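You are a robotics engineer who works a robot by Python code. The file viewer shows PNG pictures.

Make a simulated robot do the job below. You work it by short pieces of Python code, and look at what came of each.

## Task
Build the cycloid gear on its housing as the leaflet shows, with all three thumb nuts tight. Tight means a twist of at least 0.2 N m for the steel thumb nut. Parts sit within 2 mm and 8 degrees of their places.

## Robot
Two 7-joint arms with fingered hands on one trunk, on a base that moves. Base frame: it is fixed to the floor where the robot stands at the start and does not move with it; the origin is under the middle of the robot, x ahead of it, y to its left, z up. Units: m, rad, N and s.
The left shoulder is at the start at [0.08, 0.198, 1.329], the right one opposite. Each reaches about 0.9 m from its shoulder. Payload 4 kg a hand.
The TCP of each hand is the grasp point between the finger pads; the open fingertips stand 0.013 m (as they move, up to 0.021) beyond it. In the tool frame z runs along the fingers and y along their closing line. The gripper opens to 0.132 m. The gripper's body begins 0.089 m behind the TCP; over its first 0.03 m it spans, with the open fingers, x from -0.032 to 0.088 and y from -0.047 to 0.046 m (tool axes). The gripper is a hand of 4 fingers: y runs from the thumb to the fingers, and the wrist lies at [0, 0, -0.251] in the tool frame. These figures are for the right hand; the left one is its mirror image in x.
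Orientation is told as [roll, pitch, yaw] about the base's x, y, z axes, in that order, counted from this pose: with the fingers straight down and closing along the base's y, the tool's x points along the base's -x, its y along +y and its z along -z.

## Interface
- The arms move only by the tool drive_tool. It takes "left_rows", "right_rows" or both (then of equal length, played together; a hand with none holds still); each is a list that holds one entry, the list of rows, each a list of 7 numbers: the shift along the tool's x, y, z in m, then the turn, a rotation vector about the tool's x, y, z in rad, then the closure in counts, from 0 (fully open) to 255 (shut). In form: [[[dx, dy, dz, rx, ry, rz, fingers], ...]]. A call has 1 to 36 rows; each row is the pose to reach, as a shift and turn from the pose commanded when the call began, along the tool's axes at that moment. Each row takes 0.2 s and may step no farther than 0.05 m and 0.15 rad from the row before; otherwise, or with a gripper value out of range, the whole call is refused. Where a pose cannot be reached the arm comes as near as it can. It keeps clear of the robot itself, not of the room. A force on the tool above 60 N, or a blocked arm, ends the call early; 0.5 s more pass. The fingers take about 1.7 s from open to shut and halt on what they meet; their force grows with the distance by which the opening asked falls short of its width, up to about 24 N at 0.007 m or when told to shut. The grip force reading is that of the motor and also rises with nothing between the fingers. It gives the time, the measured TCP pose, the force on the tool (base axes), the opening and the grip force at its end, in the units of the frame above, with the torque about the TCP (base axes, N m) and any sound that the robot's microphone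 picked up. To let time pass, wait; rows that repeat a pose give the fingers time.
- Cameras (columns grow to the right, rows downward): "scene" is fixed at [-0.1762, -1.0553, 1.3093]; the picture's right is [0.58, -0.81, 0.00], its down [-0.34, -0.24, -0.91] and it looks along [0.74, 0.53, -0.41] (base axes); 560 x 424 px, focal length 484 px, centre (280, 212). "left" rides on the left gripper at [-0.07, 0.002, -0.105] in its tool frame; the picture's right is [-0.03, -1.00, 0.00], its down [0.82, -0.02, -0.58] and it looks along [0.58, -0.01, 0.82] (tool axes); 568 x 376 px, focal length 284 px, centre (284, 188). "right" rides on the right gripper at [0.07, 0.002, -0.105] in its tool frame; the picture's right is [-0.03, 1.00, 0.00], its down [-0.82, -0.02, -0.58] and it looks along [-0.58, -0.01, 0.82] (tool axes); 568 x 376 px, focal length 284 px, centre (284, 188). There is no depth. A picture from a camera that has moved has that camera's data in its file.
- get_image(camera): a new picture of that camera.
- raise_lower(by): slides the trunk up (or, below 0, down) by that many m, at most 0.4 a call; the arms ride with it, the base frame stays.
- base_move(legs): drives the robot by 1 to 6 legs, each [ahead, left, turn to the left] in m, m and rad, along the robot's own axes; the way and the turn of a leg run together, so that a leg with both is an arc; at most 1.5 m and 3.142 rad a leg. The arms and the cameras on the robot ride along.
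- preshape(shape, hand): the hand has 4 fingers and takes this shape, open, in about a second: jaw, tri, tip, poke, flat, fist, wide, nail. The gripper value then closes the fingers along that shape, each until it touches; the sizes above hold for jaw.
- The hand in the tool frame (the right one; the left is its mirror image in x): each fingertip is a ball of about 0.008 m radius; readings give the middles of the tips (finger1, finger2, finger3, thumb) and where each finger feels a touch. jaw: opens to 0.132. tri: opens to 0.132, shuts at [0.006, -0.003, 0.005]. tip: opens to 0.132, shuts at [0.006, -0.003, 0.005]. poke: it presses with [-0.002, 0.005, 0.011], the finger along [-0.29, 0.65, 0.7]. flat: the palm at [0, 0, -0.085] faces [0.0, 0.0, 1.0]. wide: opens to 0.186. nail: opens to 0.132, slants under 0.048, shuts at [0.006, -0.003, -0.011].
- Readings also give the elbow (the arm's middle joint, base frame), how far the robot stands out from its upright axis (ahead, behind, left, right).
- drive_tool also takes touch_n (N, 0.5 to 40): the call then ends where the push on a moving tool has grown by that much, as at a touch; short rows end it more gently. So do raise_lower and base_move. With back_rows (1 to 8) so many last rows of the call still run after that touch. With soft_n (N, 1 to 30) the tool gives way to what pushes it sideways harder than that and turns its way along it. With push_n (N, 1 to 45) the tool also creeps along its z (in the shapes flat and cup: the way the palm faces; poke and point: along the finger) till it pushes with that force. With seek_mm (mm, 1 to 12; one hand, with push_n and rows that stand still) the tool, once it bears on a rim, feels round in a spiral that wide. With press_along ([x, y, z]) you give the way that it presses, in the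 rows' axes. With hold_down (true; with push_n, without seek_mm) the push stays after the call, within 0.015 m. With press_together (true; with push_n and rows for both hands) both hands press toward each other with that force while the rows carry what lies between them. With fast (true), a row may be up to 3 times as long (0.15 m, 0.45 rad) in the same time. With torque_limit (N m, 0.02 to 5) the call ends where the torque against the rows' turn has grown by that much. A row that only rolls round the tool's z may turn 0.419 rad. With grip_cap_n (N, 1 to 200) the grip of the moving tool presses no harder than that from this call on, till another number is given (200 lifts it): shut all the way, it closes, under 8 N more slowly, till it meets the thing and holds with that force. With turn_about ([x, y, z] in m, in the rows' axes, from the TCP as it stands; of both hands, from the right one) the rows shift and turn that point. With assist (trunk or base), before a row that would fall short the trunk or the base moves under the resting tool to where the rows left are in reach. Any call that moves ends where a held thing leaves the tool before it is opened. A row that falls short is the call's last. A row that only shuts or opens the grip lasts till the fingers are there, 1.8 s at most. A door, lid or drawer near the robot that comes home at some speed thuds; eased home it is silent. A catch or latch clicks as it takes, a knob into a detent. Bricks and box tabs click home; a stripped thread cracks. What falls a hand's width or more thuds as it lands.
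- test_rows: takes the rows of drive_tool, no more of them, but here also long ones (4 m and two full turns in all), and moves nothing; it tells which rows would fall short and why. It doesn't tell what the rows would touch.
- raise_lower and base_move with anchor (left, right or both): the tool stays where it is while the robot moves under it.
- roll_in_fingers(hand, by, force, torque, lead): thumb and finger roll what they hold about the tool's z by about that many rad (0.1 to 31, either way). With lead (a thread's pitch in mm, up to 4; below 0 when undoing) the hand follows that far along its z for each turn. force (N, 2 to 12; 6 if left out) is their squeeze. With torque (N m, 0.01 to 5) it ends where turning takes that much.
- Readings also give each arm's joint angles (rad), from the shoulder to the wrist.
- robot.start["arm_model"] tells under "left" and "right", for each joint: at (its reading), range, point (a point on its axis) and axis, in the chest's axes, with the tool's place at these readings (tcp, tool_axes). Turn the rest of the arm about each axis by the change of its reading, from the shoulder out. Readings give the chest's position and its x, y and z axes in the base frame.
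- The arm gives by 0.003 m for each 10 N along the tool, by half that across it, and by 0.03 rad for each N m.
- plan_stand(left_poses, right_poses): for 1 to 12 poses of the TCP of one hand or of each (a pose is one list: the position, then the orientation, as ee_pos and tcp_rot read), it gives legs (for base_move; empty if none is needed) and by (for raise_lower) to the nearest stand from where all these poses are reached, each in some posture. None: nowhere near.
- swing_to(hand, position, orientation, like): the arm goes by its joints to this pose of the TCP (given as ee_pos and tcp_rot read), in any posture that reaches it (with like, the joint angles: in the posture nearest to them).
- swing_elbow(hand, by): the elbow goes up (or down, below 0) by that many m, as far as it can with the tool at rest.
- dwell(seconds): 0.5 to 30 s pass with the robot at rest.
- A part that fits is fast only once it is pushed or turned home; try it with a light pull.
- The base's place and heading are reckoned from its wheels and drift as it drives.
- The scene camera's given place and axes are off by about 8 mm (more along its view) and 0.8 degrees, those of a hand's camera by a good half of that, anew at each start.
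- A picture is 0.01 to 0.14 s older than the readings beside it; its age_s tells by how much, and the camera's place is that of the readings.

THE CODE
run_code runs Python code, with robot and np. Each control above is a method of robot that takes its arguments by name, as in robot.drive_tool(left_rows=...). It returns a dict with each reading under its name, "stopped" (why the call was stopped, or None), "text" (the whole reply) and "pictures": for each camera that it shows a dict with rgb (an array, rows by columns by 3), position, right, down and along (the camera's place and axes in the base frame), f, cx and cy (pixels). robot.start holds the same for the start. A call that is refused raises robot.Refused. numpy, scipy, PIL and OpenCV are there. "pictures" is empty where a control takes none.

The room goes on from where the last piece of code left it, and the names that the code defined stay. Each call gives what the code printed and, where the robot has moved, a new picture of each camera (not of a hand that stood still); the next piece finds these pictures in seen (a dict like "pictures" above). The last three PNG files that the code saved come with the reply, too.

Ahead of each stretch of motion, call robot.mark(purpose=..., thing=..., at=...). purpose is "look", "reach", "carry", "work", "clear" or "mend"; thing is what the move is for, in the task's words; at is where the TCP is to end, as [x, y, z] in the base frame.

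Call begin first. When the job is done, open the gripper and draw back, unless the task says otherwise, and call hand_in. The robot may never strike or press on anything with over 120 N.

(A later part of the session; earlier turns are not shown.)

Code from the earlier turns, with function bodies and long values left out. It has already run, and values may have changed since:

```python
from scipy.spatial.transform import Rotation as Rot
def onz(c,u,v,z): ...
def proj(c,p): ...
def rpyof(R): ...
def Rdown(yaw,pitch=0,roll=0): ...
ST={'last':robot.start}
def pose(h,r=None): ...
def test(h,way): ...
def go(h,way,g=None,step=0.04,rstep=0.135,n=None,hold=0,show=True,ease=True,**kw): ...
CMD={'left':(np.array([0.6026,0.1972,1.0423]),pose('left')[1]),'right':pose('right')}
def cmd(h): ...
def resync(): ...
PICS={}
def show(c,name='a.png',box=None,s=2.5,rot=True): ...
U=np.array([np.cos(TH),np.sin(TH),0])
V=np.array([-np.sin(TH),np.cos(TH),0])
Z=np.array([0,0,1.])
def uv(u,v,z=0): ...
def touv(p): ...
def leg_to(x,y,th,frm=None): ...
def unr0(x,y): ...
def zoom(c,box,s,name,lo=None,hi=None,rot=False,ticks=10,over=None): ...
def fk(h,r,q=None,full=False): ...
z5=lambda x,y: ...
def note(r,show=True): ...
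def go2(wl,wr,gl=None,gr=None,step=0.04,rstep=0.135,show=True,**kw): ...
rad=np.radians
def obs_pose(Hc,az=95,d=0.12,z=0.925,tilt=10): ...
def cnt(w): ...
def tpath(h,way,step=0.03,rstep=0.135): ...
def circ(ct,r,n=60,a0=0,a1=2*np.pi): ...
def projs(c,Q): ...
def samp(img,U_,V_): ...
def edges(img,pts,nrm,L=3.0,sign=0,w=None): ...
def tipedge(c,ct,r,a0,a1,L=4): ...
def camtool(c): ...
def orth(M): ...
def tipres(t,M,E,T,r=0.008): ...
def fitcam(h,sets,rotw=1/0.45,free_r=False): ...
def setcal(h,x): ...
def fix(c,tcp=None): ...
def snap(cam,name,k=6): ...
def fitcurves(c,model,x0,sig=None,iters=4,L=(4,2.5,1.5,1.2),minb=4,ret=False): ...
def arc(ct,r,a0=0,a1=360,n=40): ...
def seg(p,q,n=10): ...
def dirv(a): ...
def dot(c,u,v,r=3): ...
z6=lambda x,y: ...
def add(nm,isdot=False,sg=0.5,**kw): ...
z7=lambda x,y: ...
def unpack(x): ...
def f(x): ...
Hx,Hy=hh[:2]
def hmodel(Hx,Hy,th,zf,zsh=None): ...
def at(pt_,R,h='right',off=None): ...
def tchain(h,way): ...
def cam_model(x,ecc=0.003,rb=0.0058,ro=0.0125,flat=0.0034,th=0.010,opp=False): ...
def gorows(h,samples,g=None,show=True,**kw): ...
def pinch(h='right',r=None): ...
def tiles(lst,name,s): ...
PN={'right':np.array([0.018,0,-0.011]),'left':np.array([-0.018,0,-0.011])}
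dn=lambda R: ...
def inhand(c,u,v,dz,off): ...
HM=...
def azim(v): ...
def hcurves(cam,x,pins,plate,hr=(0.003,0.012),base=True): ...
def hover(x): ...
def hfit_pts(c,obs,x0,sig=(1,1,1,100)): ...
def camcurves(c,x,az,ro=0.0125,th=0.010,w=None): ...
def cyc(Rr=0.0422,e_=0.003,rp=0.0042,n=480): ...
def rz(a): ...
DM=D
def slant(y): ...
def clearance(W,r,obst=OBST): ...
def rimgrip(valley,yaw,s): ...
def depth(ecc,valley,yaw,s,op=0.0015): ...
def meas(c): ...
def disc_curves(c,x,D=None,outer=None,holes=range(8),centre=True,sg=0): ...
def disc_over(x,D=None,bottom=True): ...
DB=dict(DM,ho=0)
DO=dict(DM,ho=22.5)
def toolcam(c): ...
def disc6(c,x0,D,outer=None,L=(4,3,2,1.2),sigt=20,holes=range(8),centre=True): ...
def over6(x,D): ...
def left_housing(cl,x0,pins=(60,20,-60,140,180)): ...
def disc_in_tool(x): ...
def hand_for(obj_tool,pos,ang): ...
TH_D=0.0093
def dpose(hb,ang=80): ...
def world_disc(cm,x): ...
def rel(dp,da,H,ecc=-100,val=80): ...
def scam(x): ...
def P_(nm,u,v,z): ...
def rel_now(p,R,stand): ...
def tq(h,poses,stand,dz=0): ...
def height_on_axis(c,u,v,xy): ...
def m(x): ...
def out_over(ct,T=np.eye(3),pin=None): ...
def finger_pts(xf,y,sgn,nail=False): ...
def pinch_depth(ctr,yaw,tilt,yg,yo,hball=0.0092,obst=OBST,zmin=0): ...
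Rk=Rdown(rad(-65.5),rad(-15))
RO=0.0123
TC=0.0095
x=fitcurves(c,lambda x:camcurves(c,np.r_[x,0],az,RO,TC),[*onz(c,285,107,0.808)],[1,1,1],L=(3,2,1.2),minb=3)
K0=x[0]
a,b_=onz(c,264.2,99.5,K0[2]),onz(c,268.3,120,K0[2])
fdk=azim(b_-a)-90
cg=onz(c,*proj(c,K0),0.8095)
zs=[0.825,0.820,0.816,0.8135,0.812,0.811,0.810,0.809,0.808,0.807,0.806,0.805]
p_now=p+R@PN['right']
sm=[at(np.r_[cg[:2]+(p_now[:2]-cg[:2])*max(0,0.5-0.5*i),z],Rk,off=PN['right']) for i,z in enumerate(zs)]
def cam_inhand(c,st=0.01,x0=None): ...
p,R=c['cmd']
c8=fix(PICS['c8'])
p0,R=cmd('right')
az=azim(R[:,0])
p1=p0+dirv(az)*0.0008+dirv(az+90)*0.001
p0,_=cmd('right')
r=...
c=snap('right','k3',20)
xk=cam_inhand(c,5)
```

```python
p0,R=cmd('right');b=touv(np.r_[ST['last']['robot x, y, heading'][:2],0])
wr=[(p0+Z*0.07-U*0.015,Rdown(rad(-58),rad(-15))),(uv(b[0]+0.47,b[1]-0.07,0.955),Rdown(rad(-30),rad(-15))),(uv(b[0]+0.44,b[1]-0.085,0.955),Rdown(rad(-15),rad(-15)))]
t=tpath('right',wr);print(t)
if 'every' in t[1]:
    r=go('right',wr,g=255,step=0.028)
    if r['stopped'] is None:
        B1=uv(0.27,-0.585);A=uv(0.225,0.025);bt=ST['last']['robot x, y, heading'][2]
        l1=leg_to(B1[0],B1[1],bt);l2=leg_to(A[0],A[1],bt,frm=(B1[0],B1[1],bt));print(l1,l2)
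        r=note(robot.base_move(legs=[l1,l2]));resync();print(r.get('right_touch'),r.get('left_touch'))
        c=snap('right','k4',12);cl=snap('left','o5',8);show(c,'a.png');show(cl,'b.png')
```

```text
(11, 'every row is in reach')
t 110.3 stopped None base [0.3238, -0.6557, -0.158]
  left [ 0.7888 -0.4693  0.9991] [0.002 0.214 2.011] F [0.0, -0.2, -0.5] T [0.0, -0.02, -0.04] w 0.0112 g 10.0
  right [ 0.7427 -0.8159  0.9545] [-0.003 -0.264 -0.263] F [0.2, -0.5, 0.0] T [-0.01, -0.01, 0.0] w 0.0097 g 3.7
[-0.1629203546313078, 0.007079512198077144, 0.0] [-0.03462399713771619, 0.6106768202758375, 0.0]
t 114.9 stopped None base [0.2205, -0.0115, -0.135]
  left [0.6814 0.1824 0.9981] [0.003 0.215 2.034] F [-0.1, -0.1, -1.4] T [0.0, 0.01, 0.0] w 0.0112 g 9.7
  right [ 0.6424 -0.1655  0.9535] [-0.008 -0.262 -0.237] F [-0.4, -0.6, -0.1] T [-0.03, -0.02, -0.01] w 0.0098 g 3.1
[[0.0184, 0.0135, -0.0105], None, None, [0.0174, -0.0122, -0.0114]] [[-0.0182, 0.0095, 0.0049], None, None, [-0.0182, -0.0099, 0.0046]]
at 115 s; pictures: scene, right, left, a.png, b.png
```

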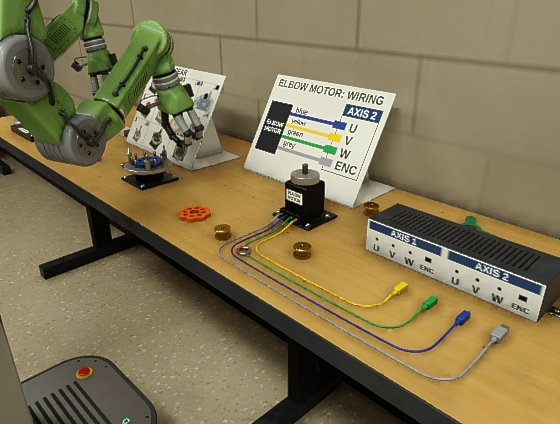

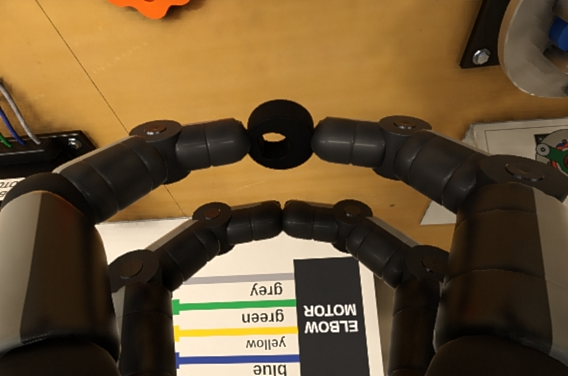

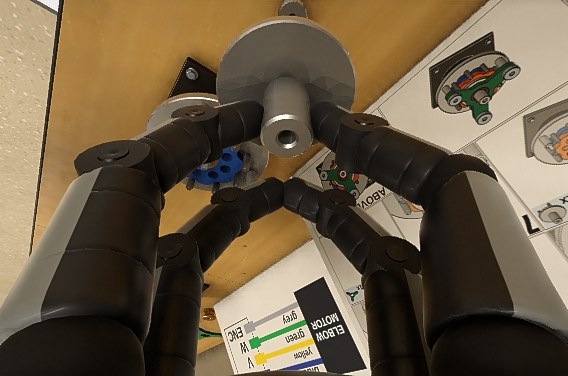

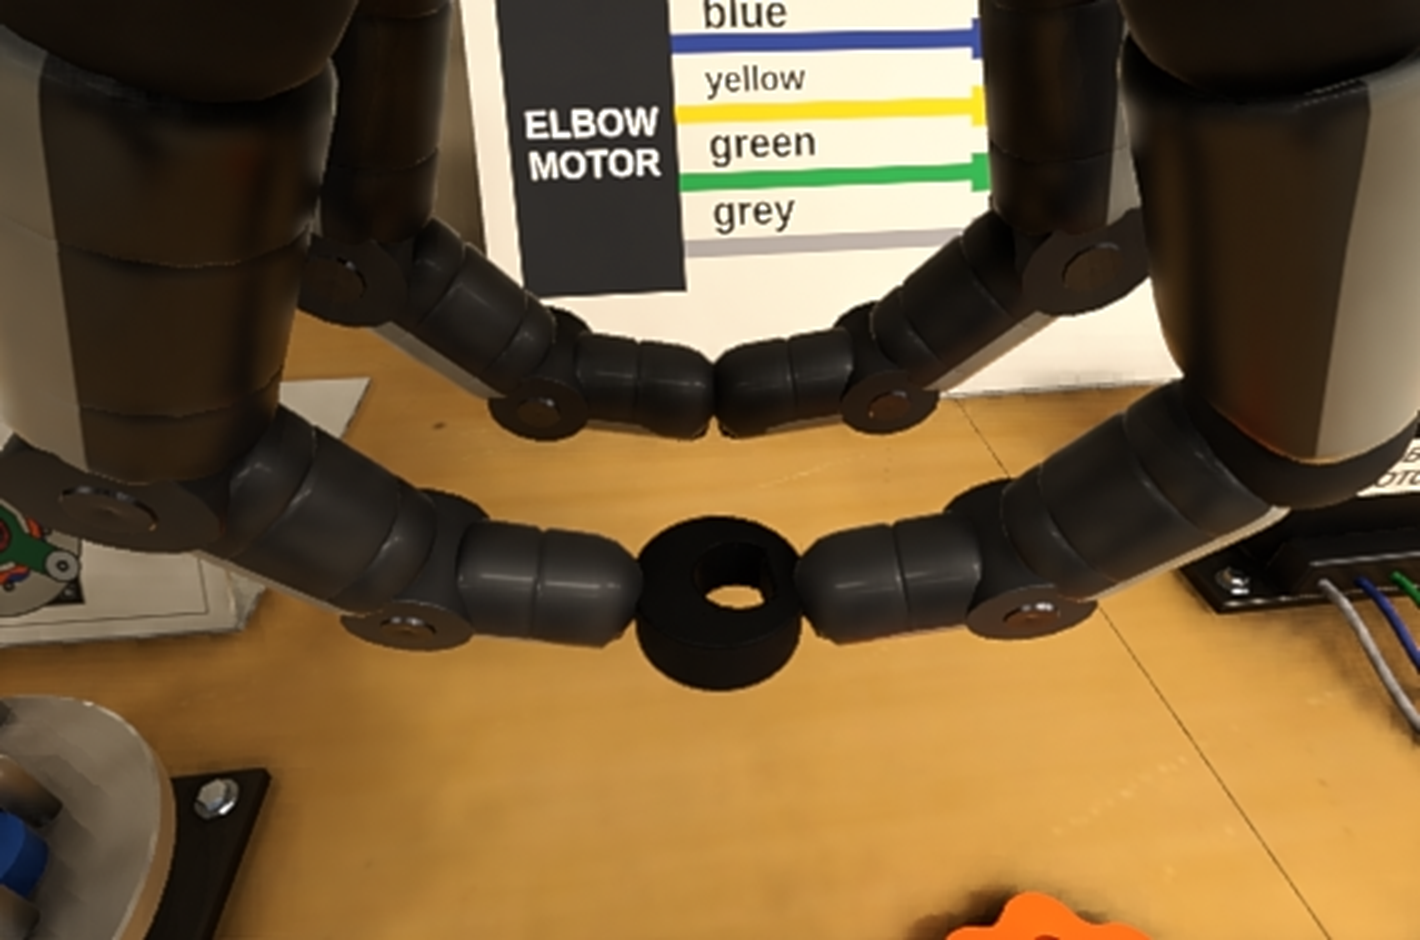

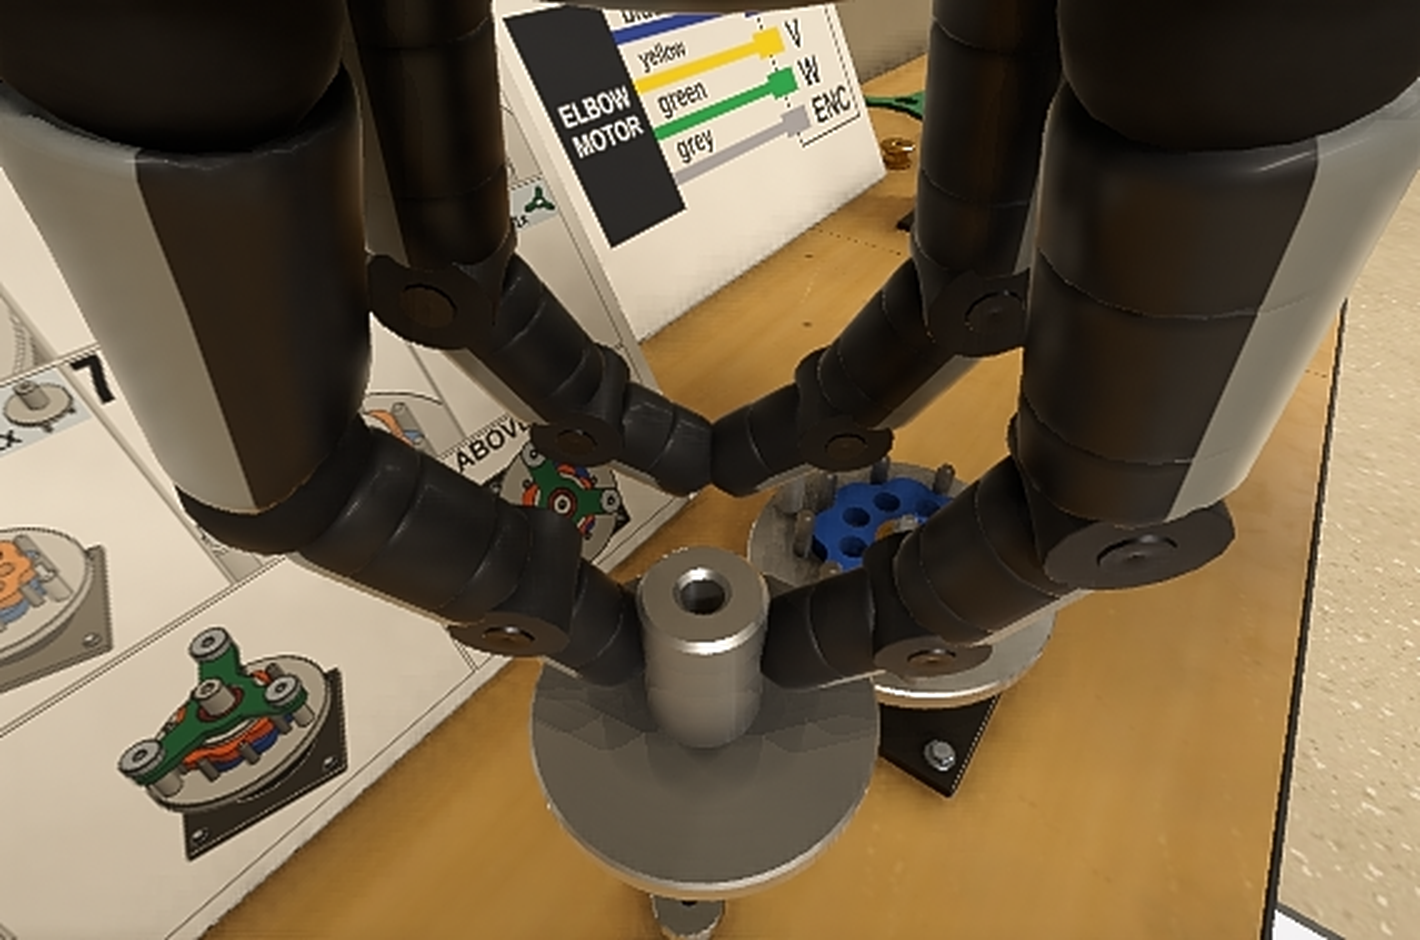

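```python
cm=meas(c);clm=meas(cl)
bA=onz(clm,192.5,74.8,0.808);bB=onz(cm,481.5,57.3,0.808);print(bA,bB,np.linalg.norm(bA-bB),azim(bA-bB)-125)
Hr=np.r_[(bA+bB)[:2]/2,0.8495,azim(bA-bB)-125];print(Hr)
xk=cam_inhand(c,5);p,R=c['cmd'];az=azim(R[:,0]);yaw_now=np.degrees(rpyof(R)[2])
zoom(c,(230,90,330,180),11,'b.png',0,45,ticks=5,over=[(projs(c,cam_model([*xk[:3],275+yaw_now],ecc=0.0027,rb=0.0068,ro=RO,flat=0.0048,th=TC,opp=True)),(0,255,255))])
def bore_tool(c,xk,rel,opp,slide=0.0015):
    """bottom of the bore in the tool frame; slide: fit's depth bias along the view ray"""
    p,R=c['cmd'];az=azim(R[:,0]);fd=np.degrees(rpyof(R)[2])+rel;d=xk[:3]-c['position'];ct=xk[:3]+d/abs(d[2])*slide
    T=Rot.from_rotvec(dirv(az+90)*rad(xk[3])).as_matrix()
    return R.T@(ct+T@(dirv(fd)*DM['e']*(1 if opp else -1)-Z*TC)-p)
bb=bore_tool(c,xk,275,True,0.001)
Rp=Rdown(rad(Hr[3]+260-275),rad(-15));sh=Hr[:3]+Z*HM['hsh']
way=[at(sh+Z*0.05-V*0.04,Rp,off=bb),at(sh+Z*0.036,Rp,off=bb)]
t=tpath('right',way+[at(sh-Z*0.008,Rp,off=bb)]);print(t)
if 'every' in t[1]:
    r=go('right',way,g=255,step=0.028)
    c=snap('right','k5',16);zoom(c,(110,0,450,190),4,'a.png',0,170,over=[(projs(meas(c),hover(Hr)),(255,0,0))])
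```

```text
[0.6224 0.0925 0.808 ] [ 0.7057 -0.0168  0.808 ] 0.1373893155136375 2.2790701345513185
[0.664  0.0378 0.8495 2.2791]
toward cam, closing, up [ 0.2068 -0.5374  1.7845] tilt 2.59 (0.06809027806714216, 60)
(10, 'every row is in reach')
t 117.2 stopped None base [0.2204, -0.0119, -0.135]
  left [0.6824 0.1817 1.    ] [0.001 0.212 2.032] F [-0.1, 0.3, -1.5] T [0.0, -0.03, -0.01] w 0.0112 g 10.0
  right [0.681  0.0362 0.9076] [ 0.002 -0.262 -0.224] F [-0.2, 0.8, -0.4] T [-0.02, -0.02, -0.02] w 0.0098 g 2.9
at 117 s; pictures: scene, right, b.png, a.png
```

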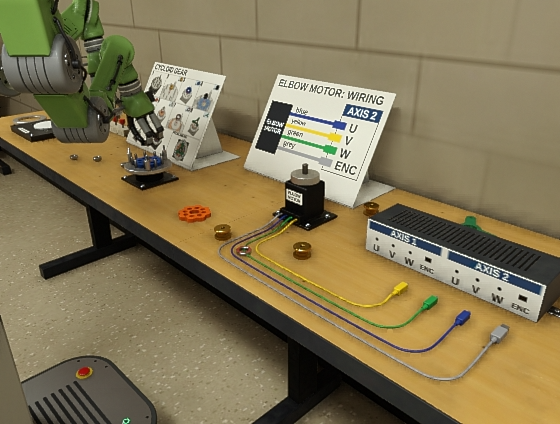

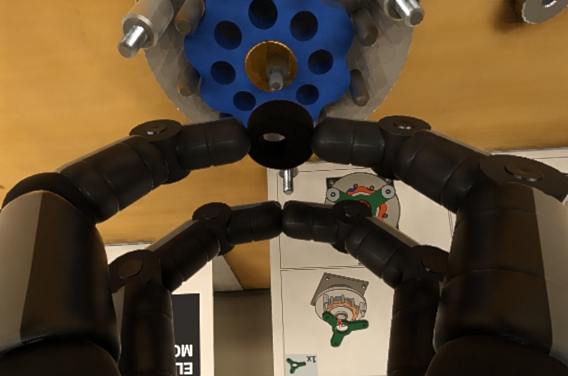

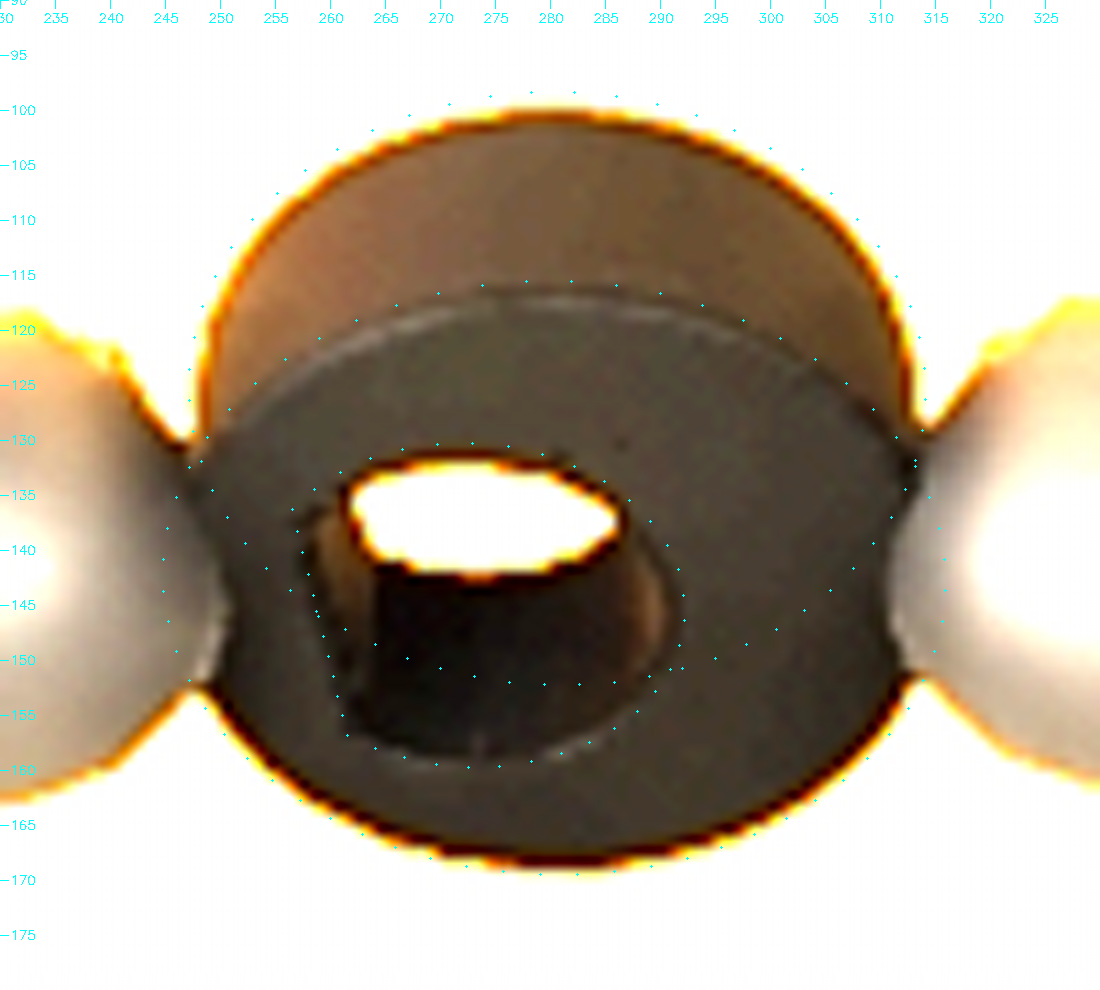

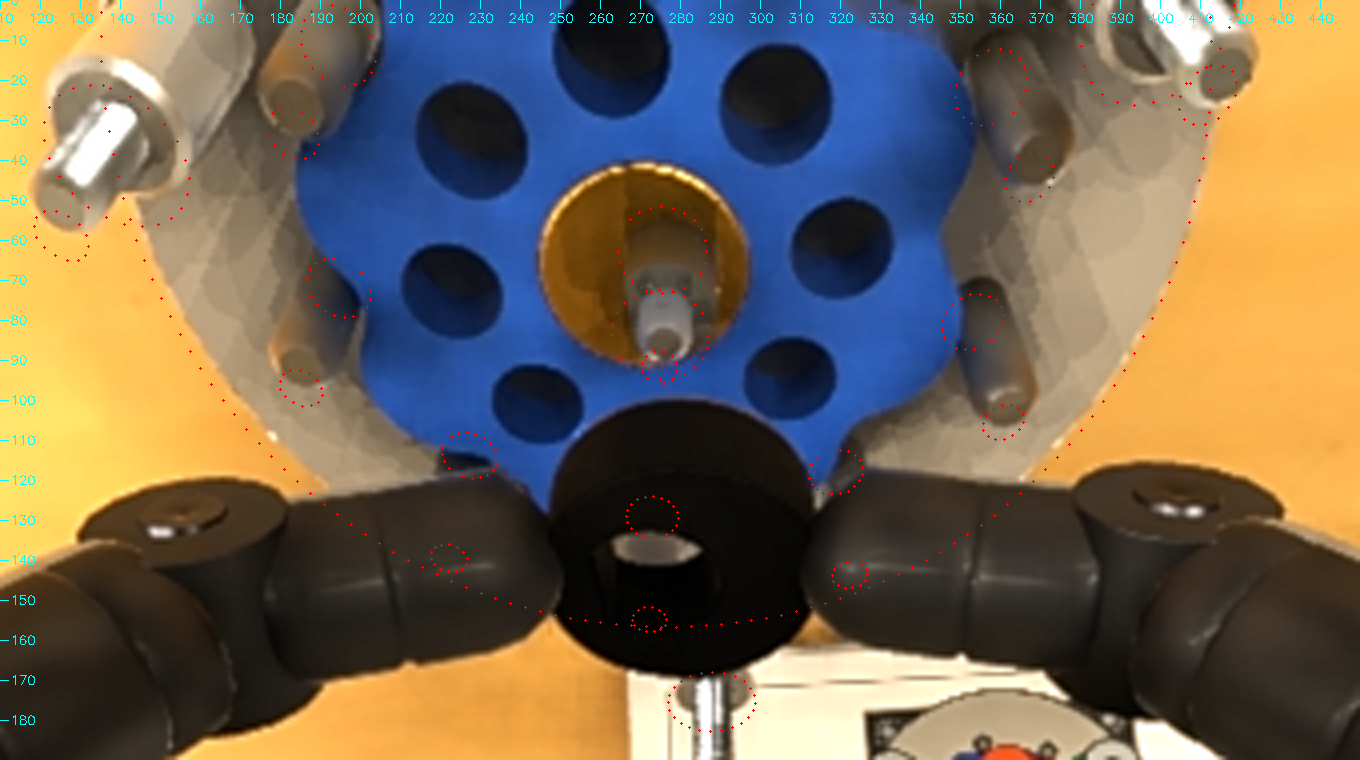

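```python
c=PICS['k5']; cm=meas(c)
obs=[('pin',-140,184.2,26.2),('pin',-100,185,91.2),('pin',100,368.7,39.5),('pin',60,362,101),('stud',-130,125,51.5),('stud',110,417,19),('pil',0,275.7,86)]
x=hfit_pts(cm,obs,Hr)
print(x)
```

```text
(array([0.6623, 0.0389, 0.8489, 1.6273]), array([-0.2, -0.1,  0.2,  0.3,  1.1,  0.1,  0. ,  1. ,  0.1, -0.8, -1.2, -0.9,  0.2,  1. ]))
at 117 s; pictures: none, as the robot has not moved
```

```python
Hr=x[0].copy()
print(DB, DO, TH_D)
p,R=cm['tcp']
print('bore bottom',p+R@bb,'vs housing',Hr, 'd mm',(Hr[:3]-(p+R@bb))*1000)
x0=np.r_[Hr[:3]+DM['e']*dirv(Hr[3]-100)+Z*TH_D,Hr[3]-100,0,0]
xd=disc6(cm,x0,DB,holes=[0,1,2,3,4,5,6,7],centre=False,sigt=0.2)
print(xd, (xd[0][:3]-x0[:3])*1000)
zoom(cm,(100,0,470,260),3,'a.png',over=[(projs(cm,hover(Hr)),(255,0,0)),(projs(cm,over6(xd[0],DB)),(0,255,0))])
zoom(cm,(100,0,470,260),3,'b.png')
```

```text
{'Rr': np.float64(0.04220002496476314), 'e': np.float64(0.0026961934297706812), 'rp': np.float64(0.0043697604591125625), 'Rh': np.float64(0.023588739092367406), 'rh': np.float64(0.005891664203211134), 'rc': np.float64(0.012527633509538238), 'th': 0.01, 'ho': 0} {'Rr': np.float64(0.04220002496476314), 'e': np.float64(0.0026961934297706812), 'rp': np.float64(0.0043697604591125625), 'Rh': np.float64(0.023588739092367406), 'rh': np.float64(0.005891664203211134), 'rc': np.float64(0.012527633509538238), 'th': 0.01, 'ho': 22.5} 0.0093
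bore bottom [0.6621 0.0383 0.9048] vs housing [0.6623 0.0389 0.8489 1.6273] d mm [  0.1482   0.5334 -55.9887]
(array([  0.6615,   0.0365,   0.8588, -98.0048,   0.008 ,   0.0351]), 0.340856600765303, 112) [-0.3582  0.2886  0.6425]
at 117 s; pictures: a.png, b.png
```

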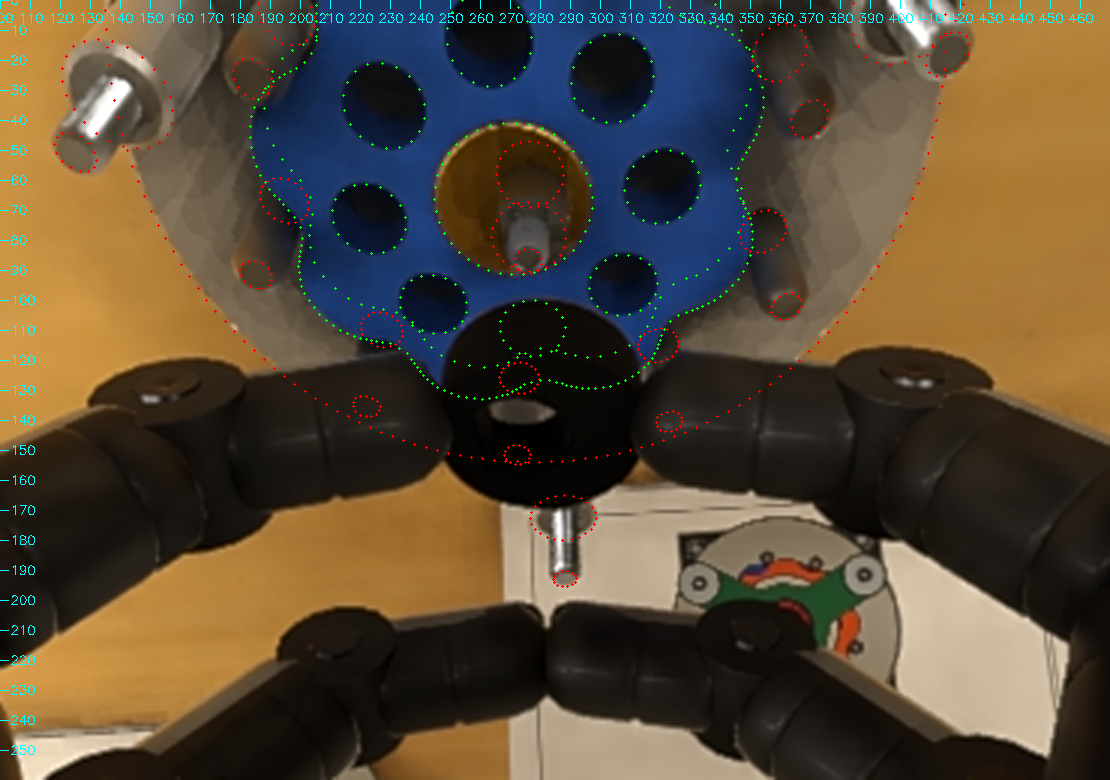

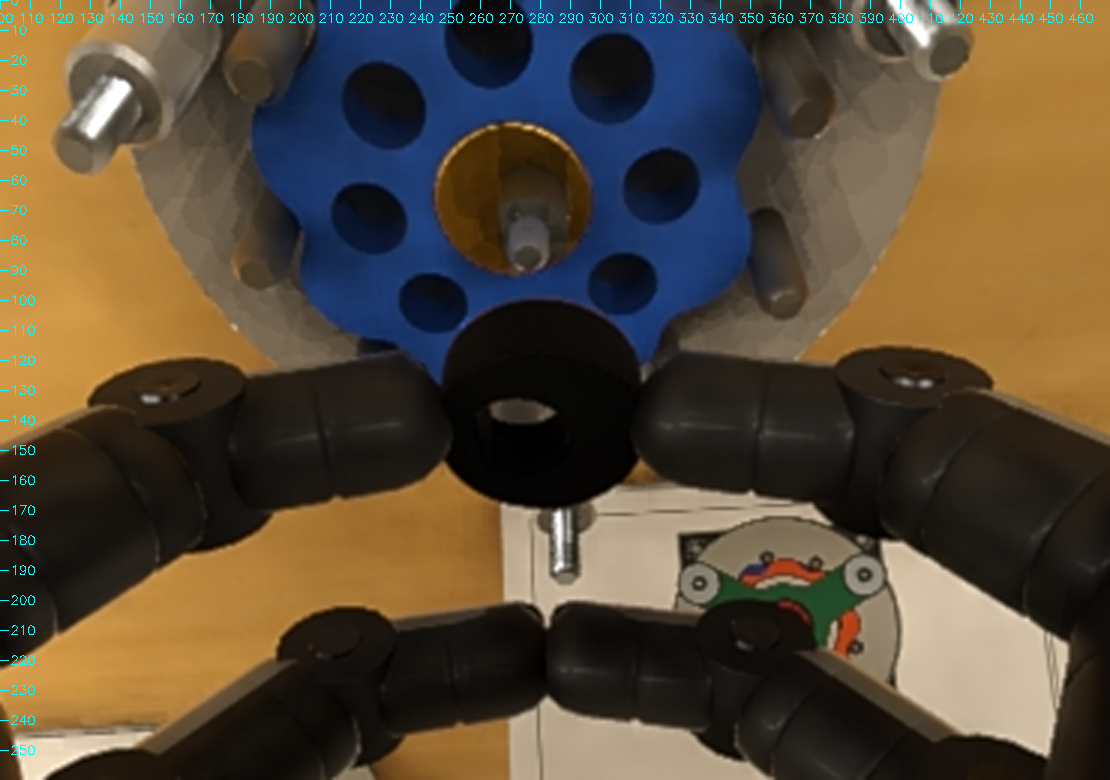

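```python
Hr=np.array([0.6621,0.0390,0.8490,1.8])
pc,Rc=cmd('right');pm,Rm=pose('right')
d=Hr[:3]+Z*0.0225-(pm+Rm@bb); print(d*1000)
robot.mark(purpose='carry',thing='black cam',at=list(pc+d))
sm=[(pc+np.r_[d[:2],-0.008],Rc),(pc+np.r_[d[:2],-0.018],Rc),(pc+np.r_[d[:2],-0.026],Rc),(pc+np.r_[d[:2],-0.030],Rc),(pc+d,Rc)]
r=gorows('right',sm,touch_n=2.5)
c=snap('right','k6');cm=meas(c)
p,R=cm['tcp'];print((Hr[:3]-(p+R@bb))*1000)
zoom(cm,(100,0,470,260),3,'a.png',over=[(projs(cm,hover(Hr)),(255,0,0))])
zoom(cm,(220,80,340,190),9,'b.png',lo=0,hi=90)
```

```text
[ -0.0192   0.6803 -33.3465]
t 119.2 stopped None base [0.2204, -0.0119, -0.135]
  left [0.6823 0.1817 1.    ] [0.001 0.212 2.032] F [0.2, 0.4, -1.1] T [-0.02, 0.01, -0.03] w 0.0107 g 10.2
  right [0.6823 0.0354 0.8755] [ 0.004 -0.263 -0.224] F [-0.1, 0.0, 0.8] T [0.03, -0.03, 0.02] w 0.0098 g 3.6
[ -1.3219   1.4855 -23.7235]
at 119 s; pictures: scene, right, a.png, b.png
```

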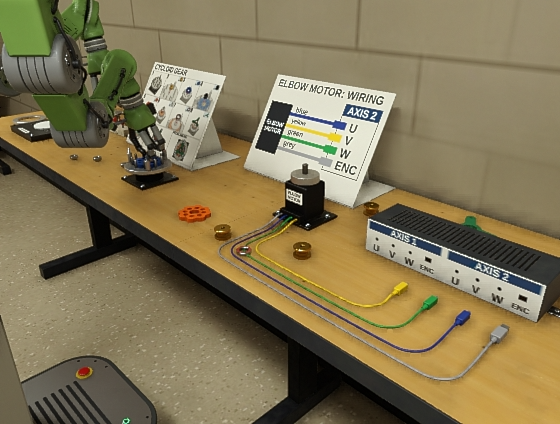

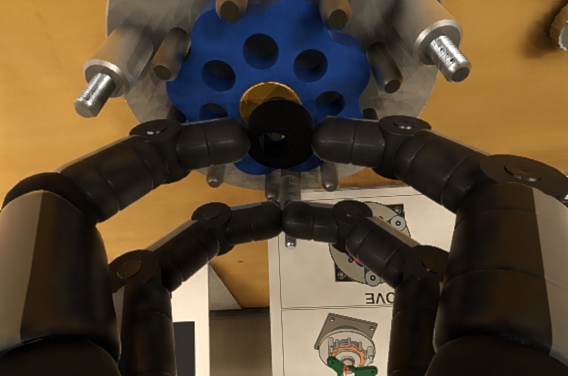

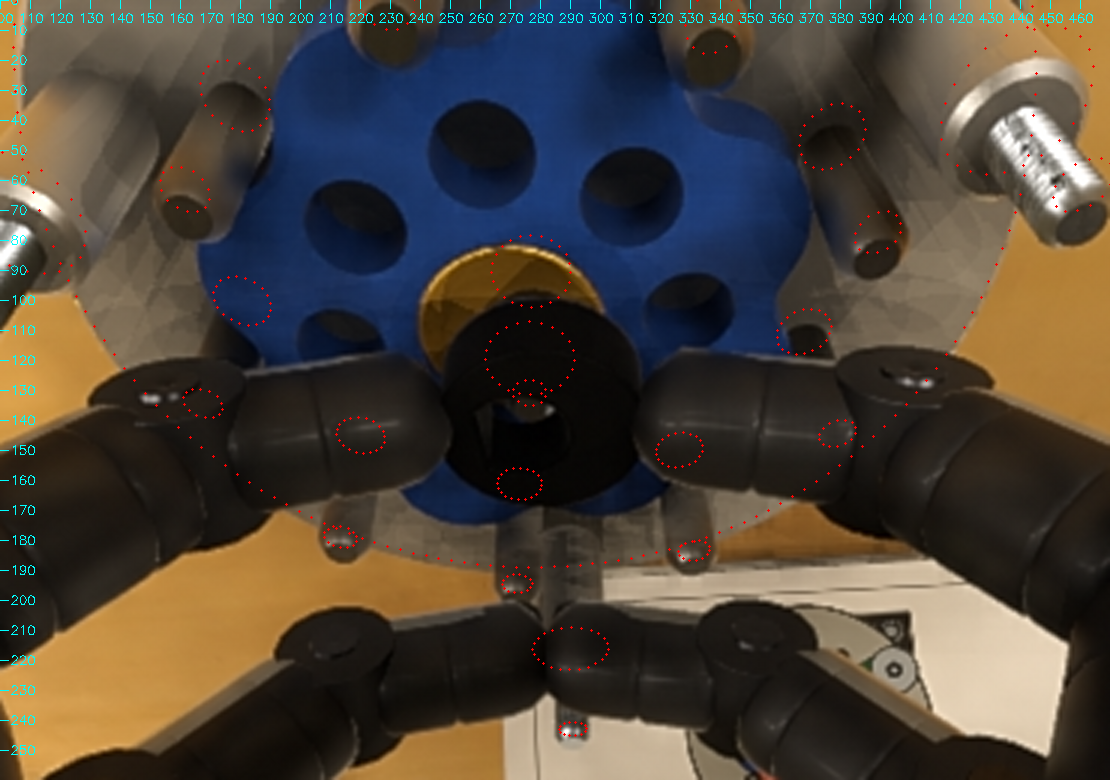

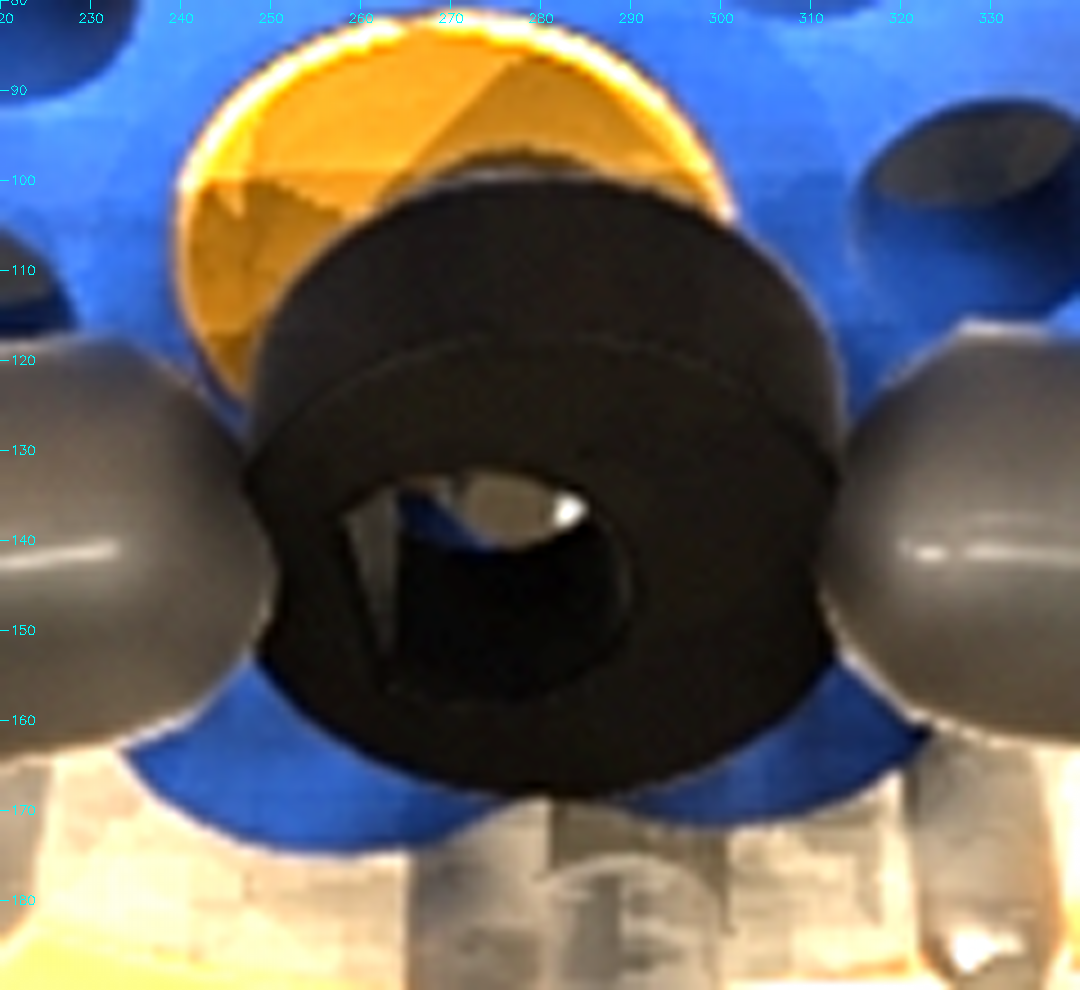

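```python
obs=[('pin',-140,162,72.3),('pin',100,392.3,86),('pin',140,337.7,19),('pin',180,229.3,10),('stud',110,460.3,73.7),('pin',-60,213.3,182),('pin',20,331,186),('pil',0,277,135.8),('stud',-130,85,110)]
x=hfit_pts(cm,obs,Hr);print(x)
H6=x[0]
x0=np.r_[H6[:3]+DM['e']*dirv(H6[3]-100)+Z*TH_D,H6[3]-100,0,0]
xd=disc6(cm,x0,DB,holes=[0,1,5,6,7],centre=False,sigt=0.2)
print(xd, (xd[0][:3]-x0[:3])*1000)
p,R=cm['tcp'];print('housing - bore',(H6[:3]-(p+R@bb))*1000, 'flat',np.degrees(rpyof(R)[2])+275-360,H6[3]-100)
xk2=cam_inhand(c); print(xk2)
print(bore_tool(c,xk2,275,True),bb)
zoom(cm,(60,0,500,260),2.5,'a.png',over=[(projs(cm,hover(H6)),(255,0,0)),(projs(cm,over6(xd[0],DB)),(0,255,0))])
B=p+R@bb
zoom(cm,(220,80,340,190),9,'b.png',lo=0,hi=90,over=[(projs(cm,circ(B,0.006,60)),(255,0,0)),(projs(cm,circ(B+Z*TC,0.006,60)),(255,0,0)),(projs(cm,circ(H6[:3]+Z*HM['hpil'],0.0024,40)),(0,255,0)),(projs(cm,circ(H6[:3]+Z*0.0095,0.006,60)),(0,255,0))])
```

```text
(array([0.6641, 0.0386, 0.8502, 1.6451]), array([ 0.9, -1.1, -0.4, -0.5, -0.3, -0.8,  1. ,  0. , -1. , -0.9,  0.5,  1.8, -0. ,  2.4, -0.3,  1.5, -0.2, -0.5]))
(array([  0.663 ,   0.0363,   0.861 , -98.1571,   0.0237,  -0.0154]), 0.527577214101336, 65) [-0.6527  0.3538  1.4898]
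housing - bore [  0.6688   1.0629 -22.4911] flat -97.83425461093043 -98.35494157889941
toward cam, closing, up [-0.1444 -0.5174  1.5381] tilt 0.0 (0.2582115283786134, 57)
[0.6634 0.0413 0.8824 0.    ]
[ 0.0188 -0.0022 -0.0014] [ 0.0189 -0.0021 -0.0022]
at 119 s; pictures: a.png, b.png
```

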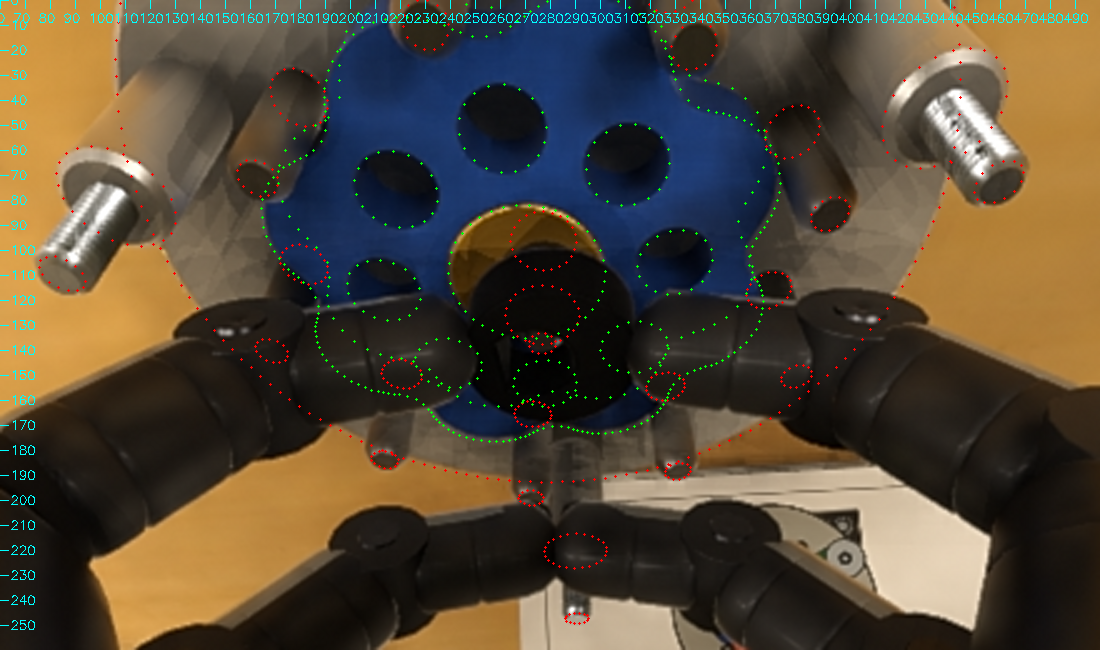

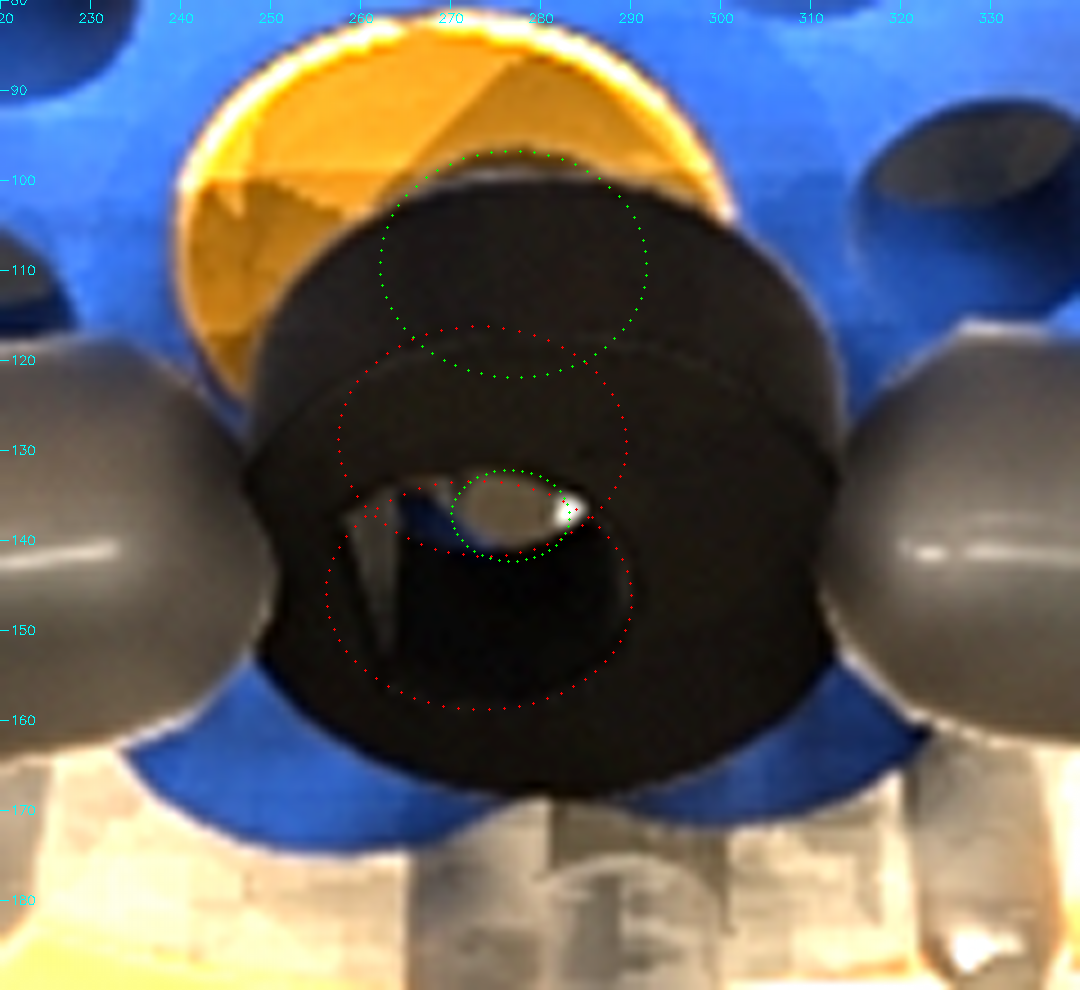

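```python
pc,Rc=cmd('right')
dxy=np.array([0.0004,0.0012,0])
robot.mark(purpose='carry',thing='black cam',at=list(pc+dxy-Z*0.009))
sm=[(pc+dxy,Rc),(pc+dxy-Z*0.001,Rc)]+[(pc+dxy-Z*0.001*k,Rc) for k in range(2,10)]
r=gorows('right',sm,touch_n=2)
c=snap('right','k7');cm=meas(c)
p,R=cm['tcp'];print((H6[:3]-(p+R@bb))*1000)
zoom(cm,(220,80,340,190),9,'b.png',lo=0,hi=90)
```

```text
t 121.1 stopped stopped in row 7 (right hand): the force on the tool changed by as much as was asked; the commanded pose now lies on the row's line, as far along as the tool got base [0.2204, -0.0119, -0.135]
  left [0.6823 0.1816 1.0001] [0.001 0.212 2.032] F [-0.2, 0.3, -1.0] T [-0.04, -0.04, -0.01] w 0.0107 g 9.7
  right [0.6831 0.0384 0.8706] [ 0.004 -0.262 -0.224] F [-1.5, -0.9, -1.2] T [-0.01, -0.01, -0.01] w 0.0098 g 3.1
  > stopped in row 7 (right hand): the force on the tool changed by as much as was asked; the commanded pose now lies on the row's line, as far along as the tool got
[ -0.1285  -1.9377 -17.61  ]
at 121 s; pictures: scene, right, b.png
```

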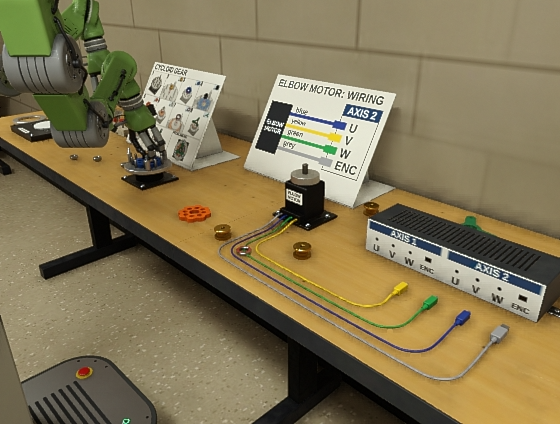

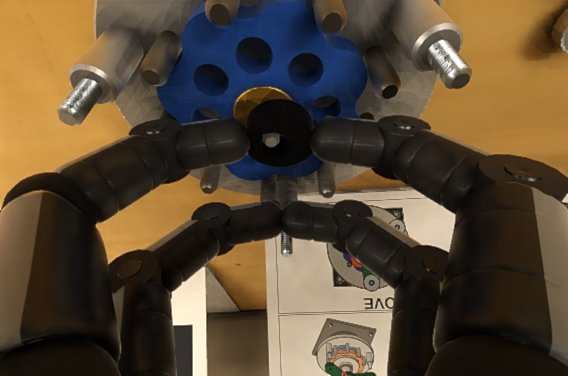

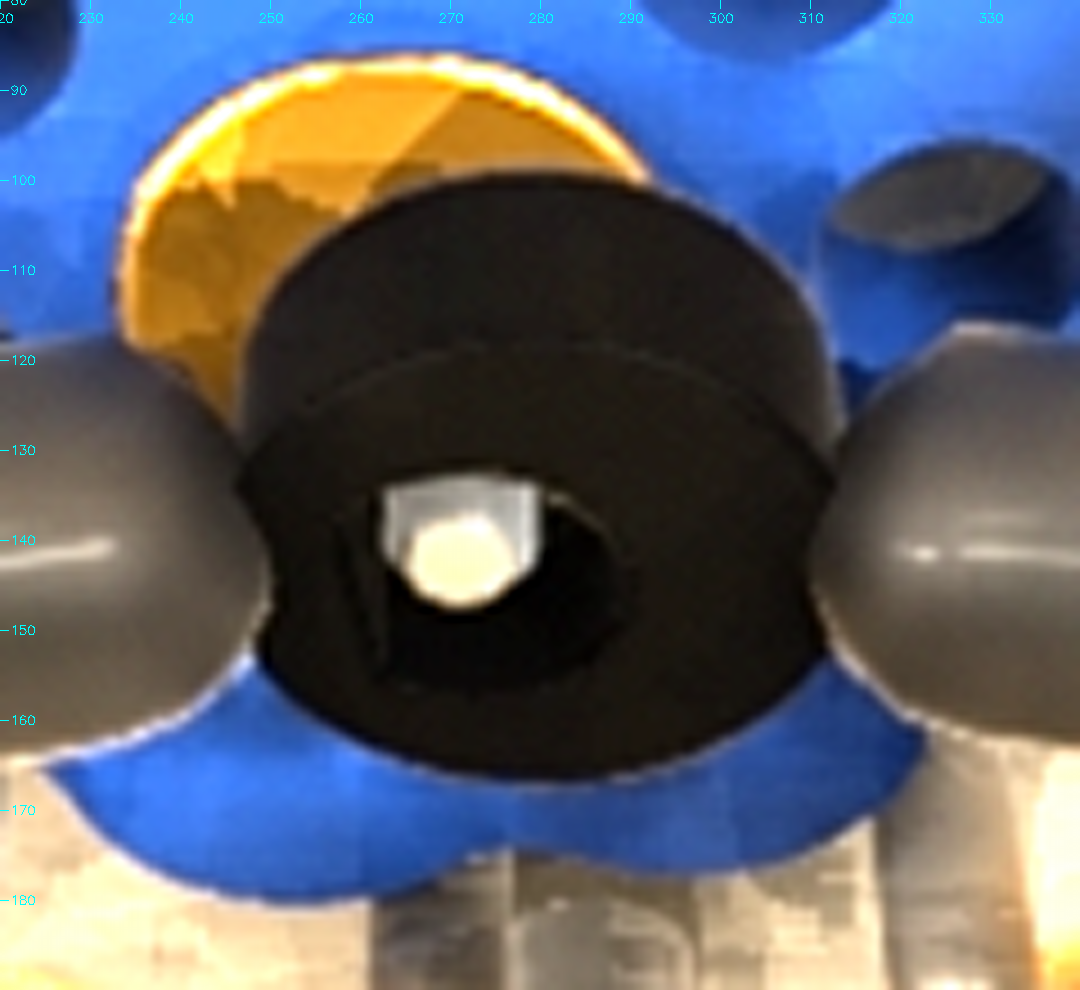

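```python
pc,Rc=cmd('right')
dxy=np.array([-0.0006,-0.0009,0])
sm=[(pc+dxy*0.7-Z*0.0005,Rc)]+[(pc+dxy-Z*0.001*k,Rc) for k in range(1,5)]
r=gorows('right',sm,touch_n=3)
c=snap('right','k8');cm=meas(c)
p,R=cm['tcp'];print((H6[:3]-(p+R@bb))*1000)
zoom(cm,(220,80,340,190),9,'b.png',lo=0,hi=120)
```

```text
t 122.3 stopped None base [0.2204, -0.0119, -0.135]
  left [0.6824 0.1818 1.    ] [0.001 0.212 2.032] F [0.4, -0.6, -0.9] T [0.03, -0.02, -0.01] w 0.0107 g 9.5
  right [0.6826 0.0381 0.8691] [ 0.004 -0.262 -0.224] F [0.2, 0.1, -0.5] T [0.0, -0.01, 0.02] w 0.0098 g 2.9
[  0.3715  -1.6377 -16.11  ]
at 122 s; pictures: scene, b.png
```

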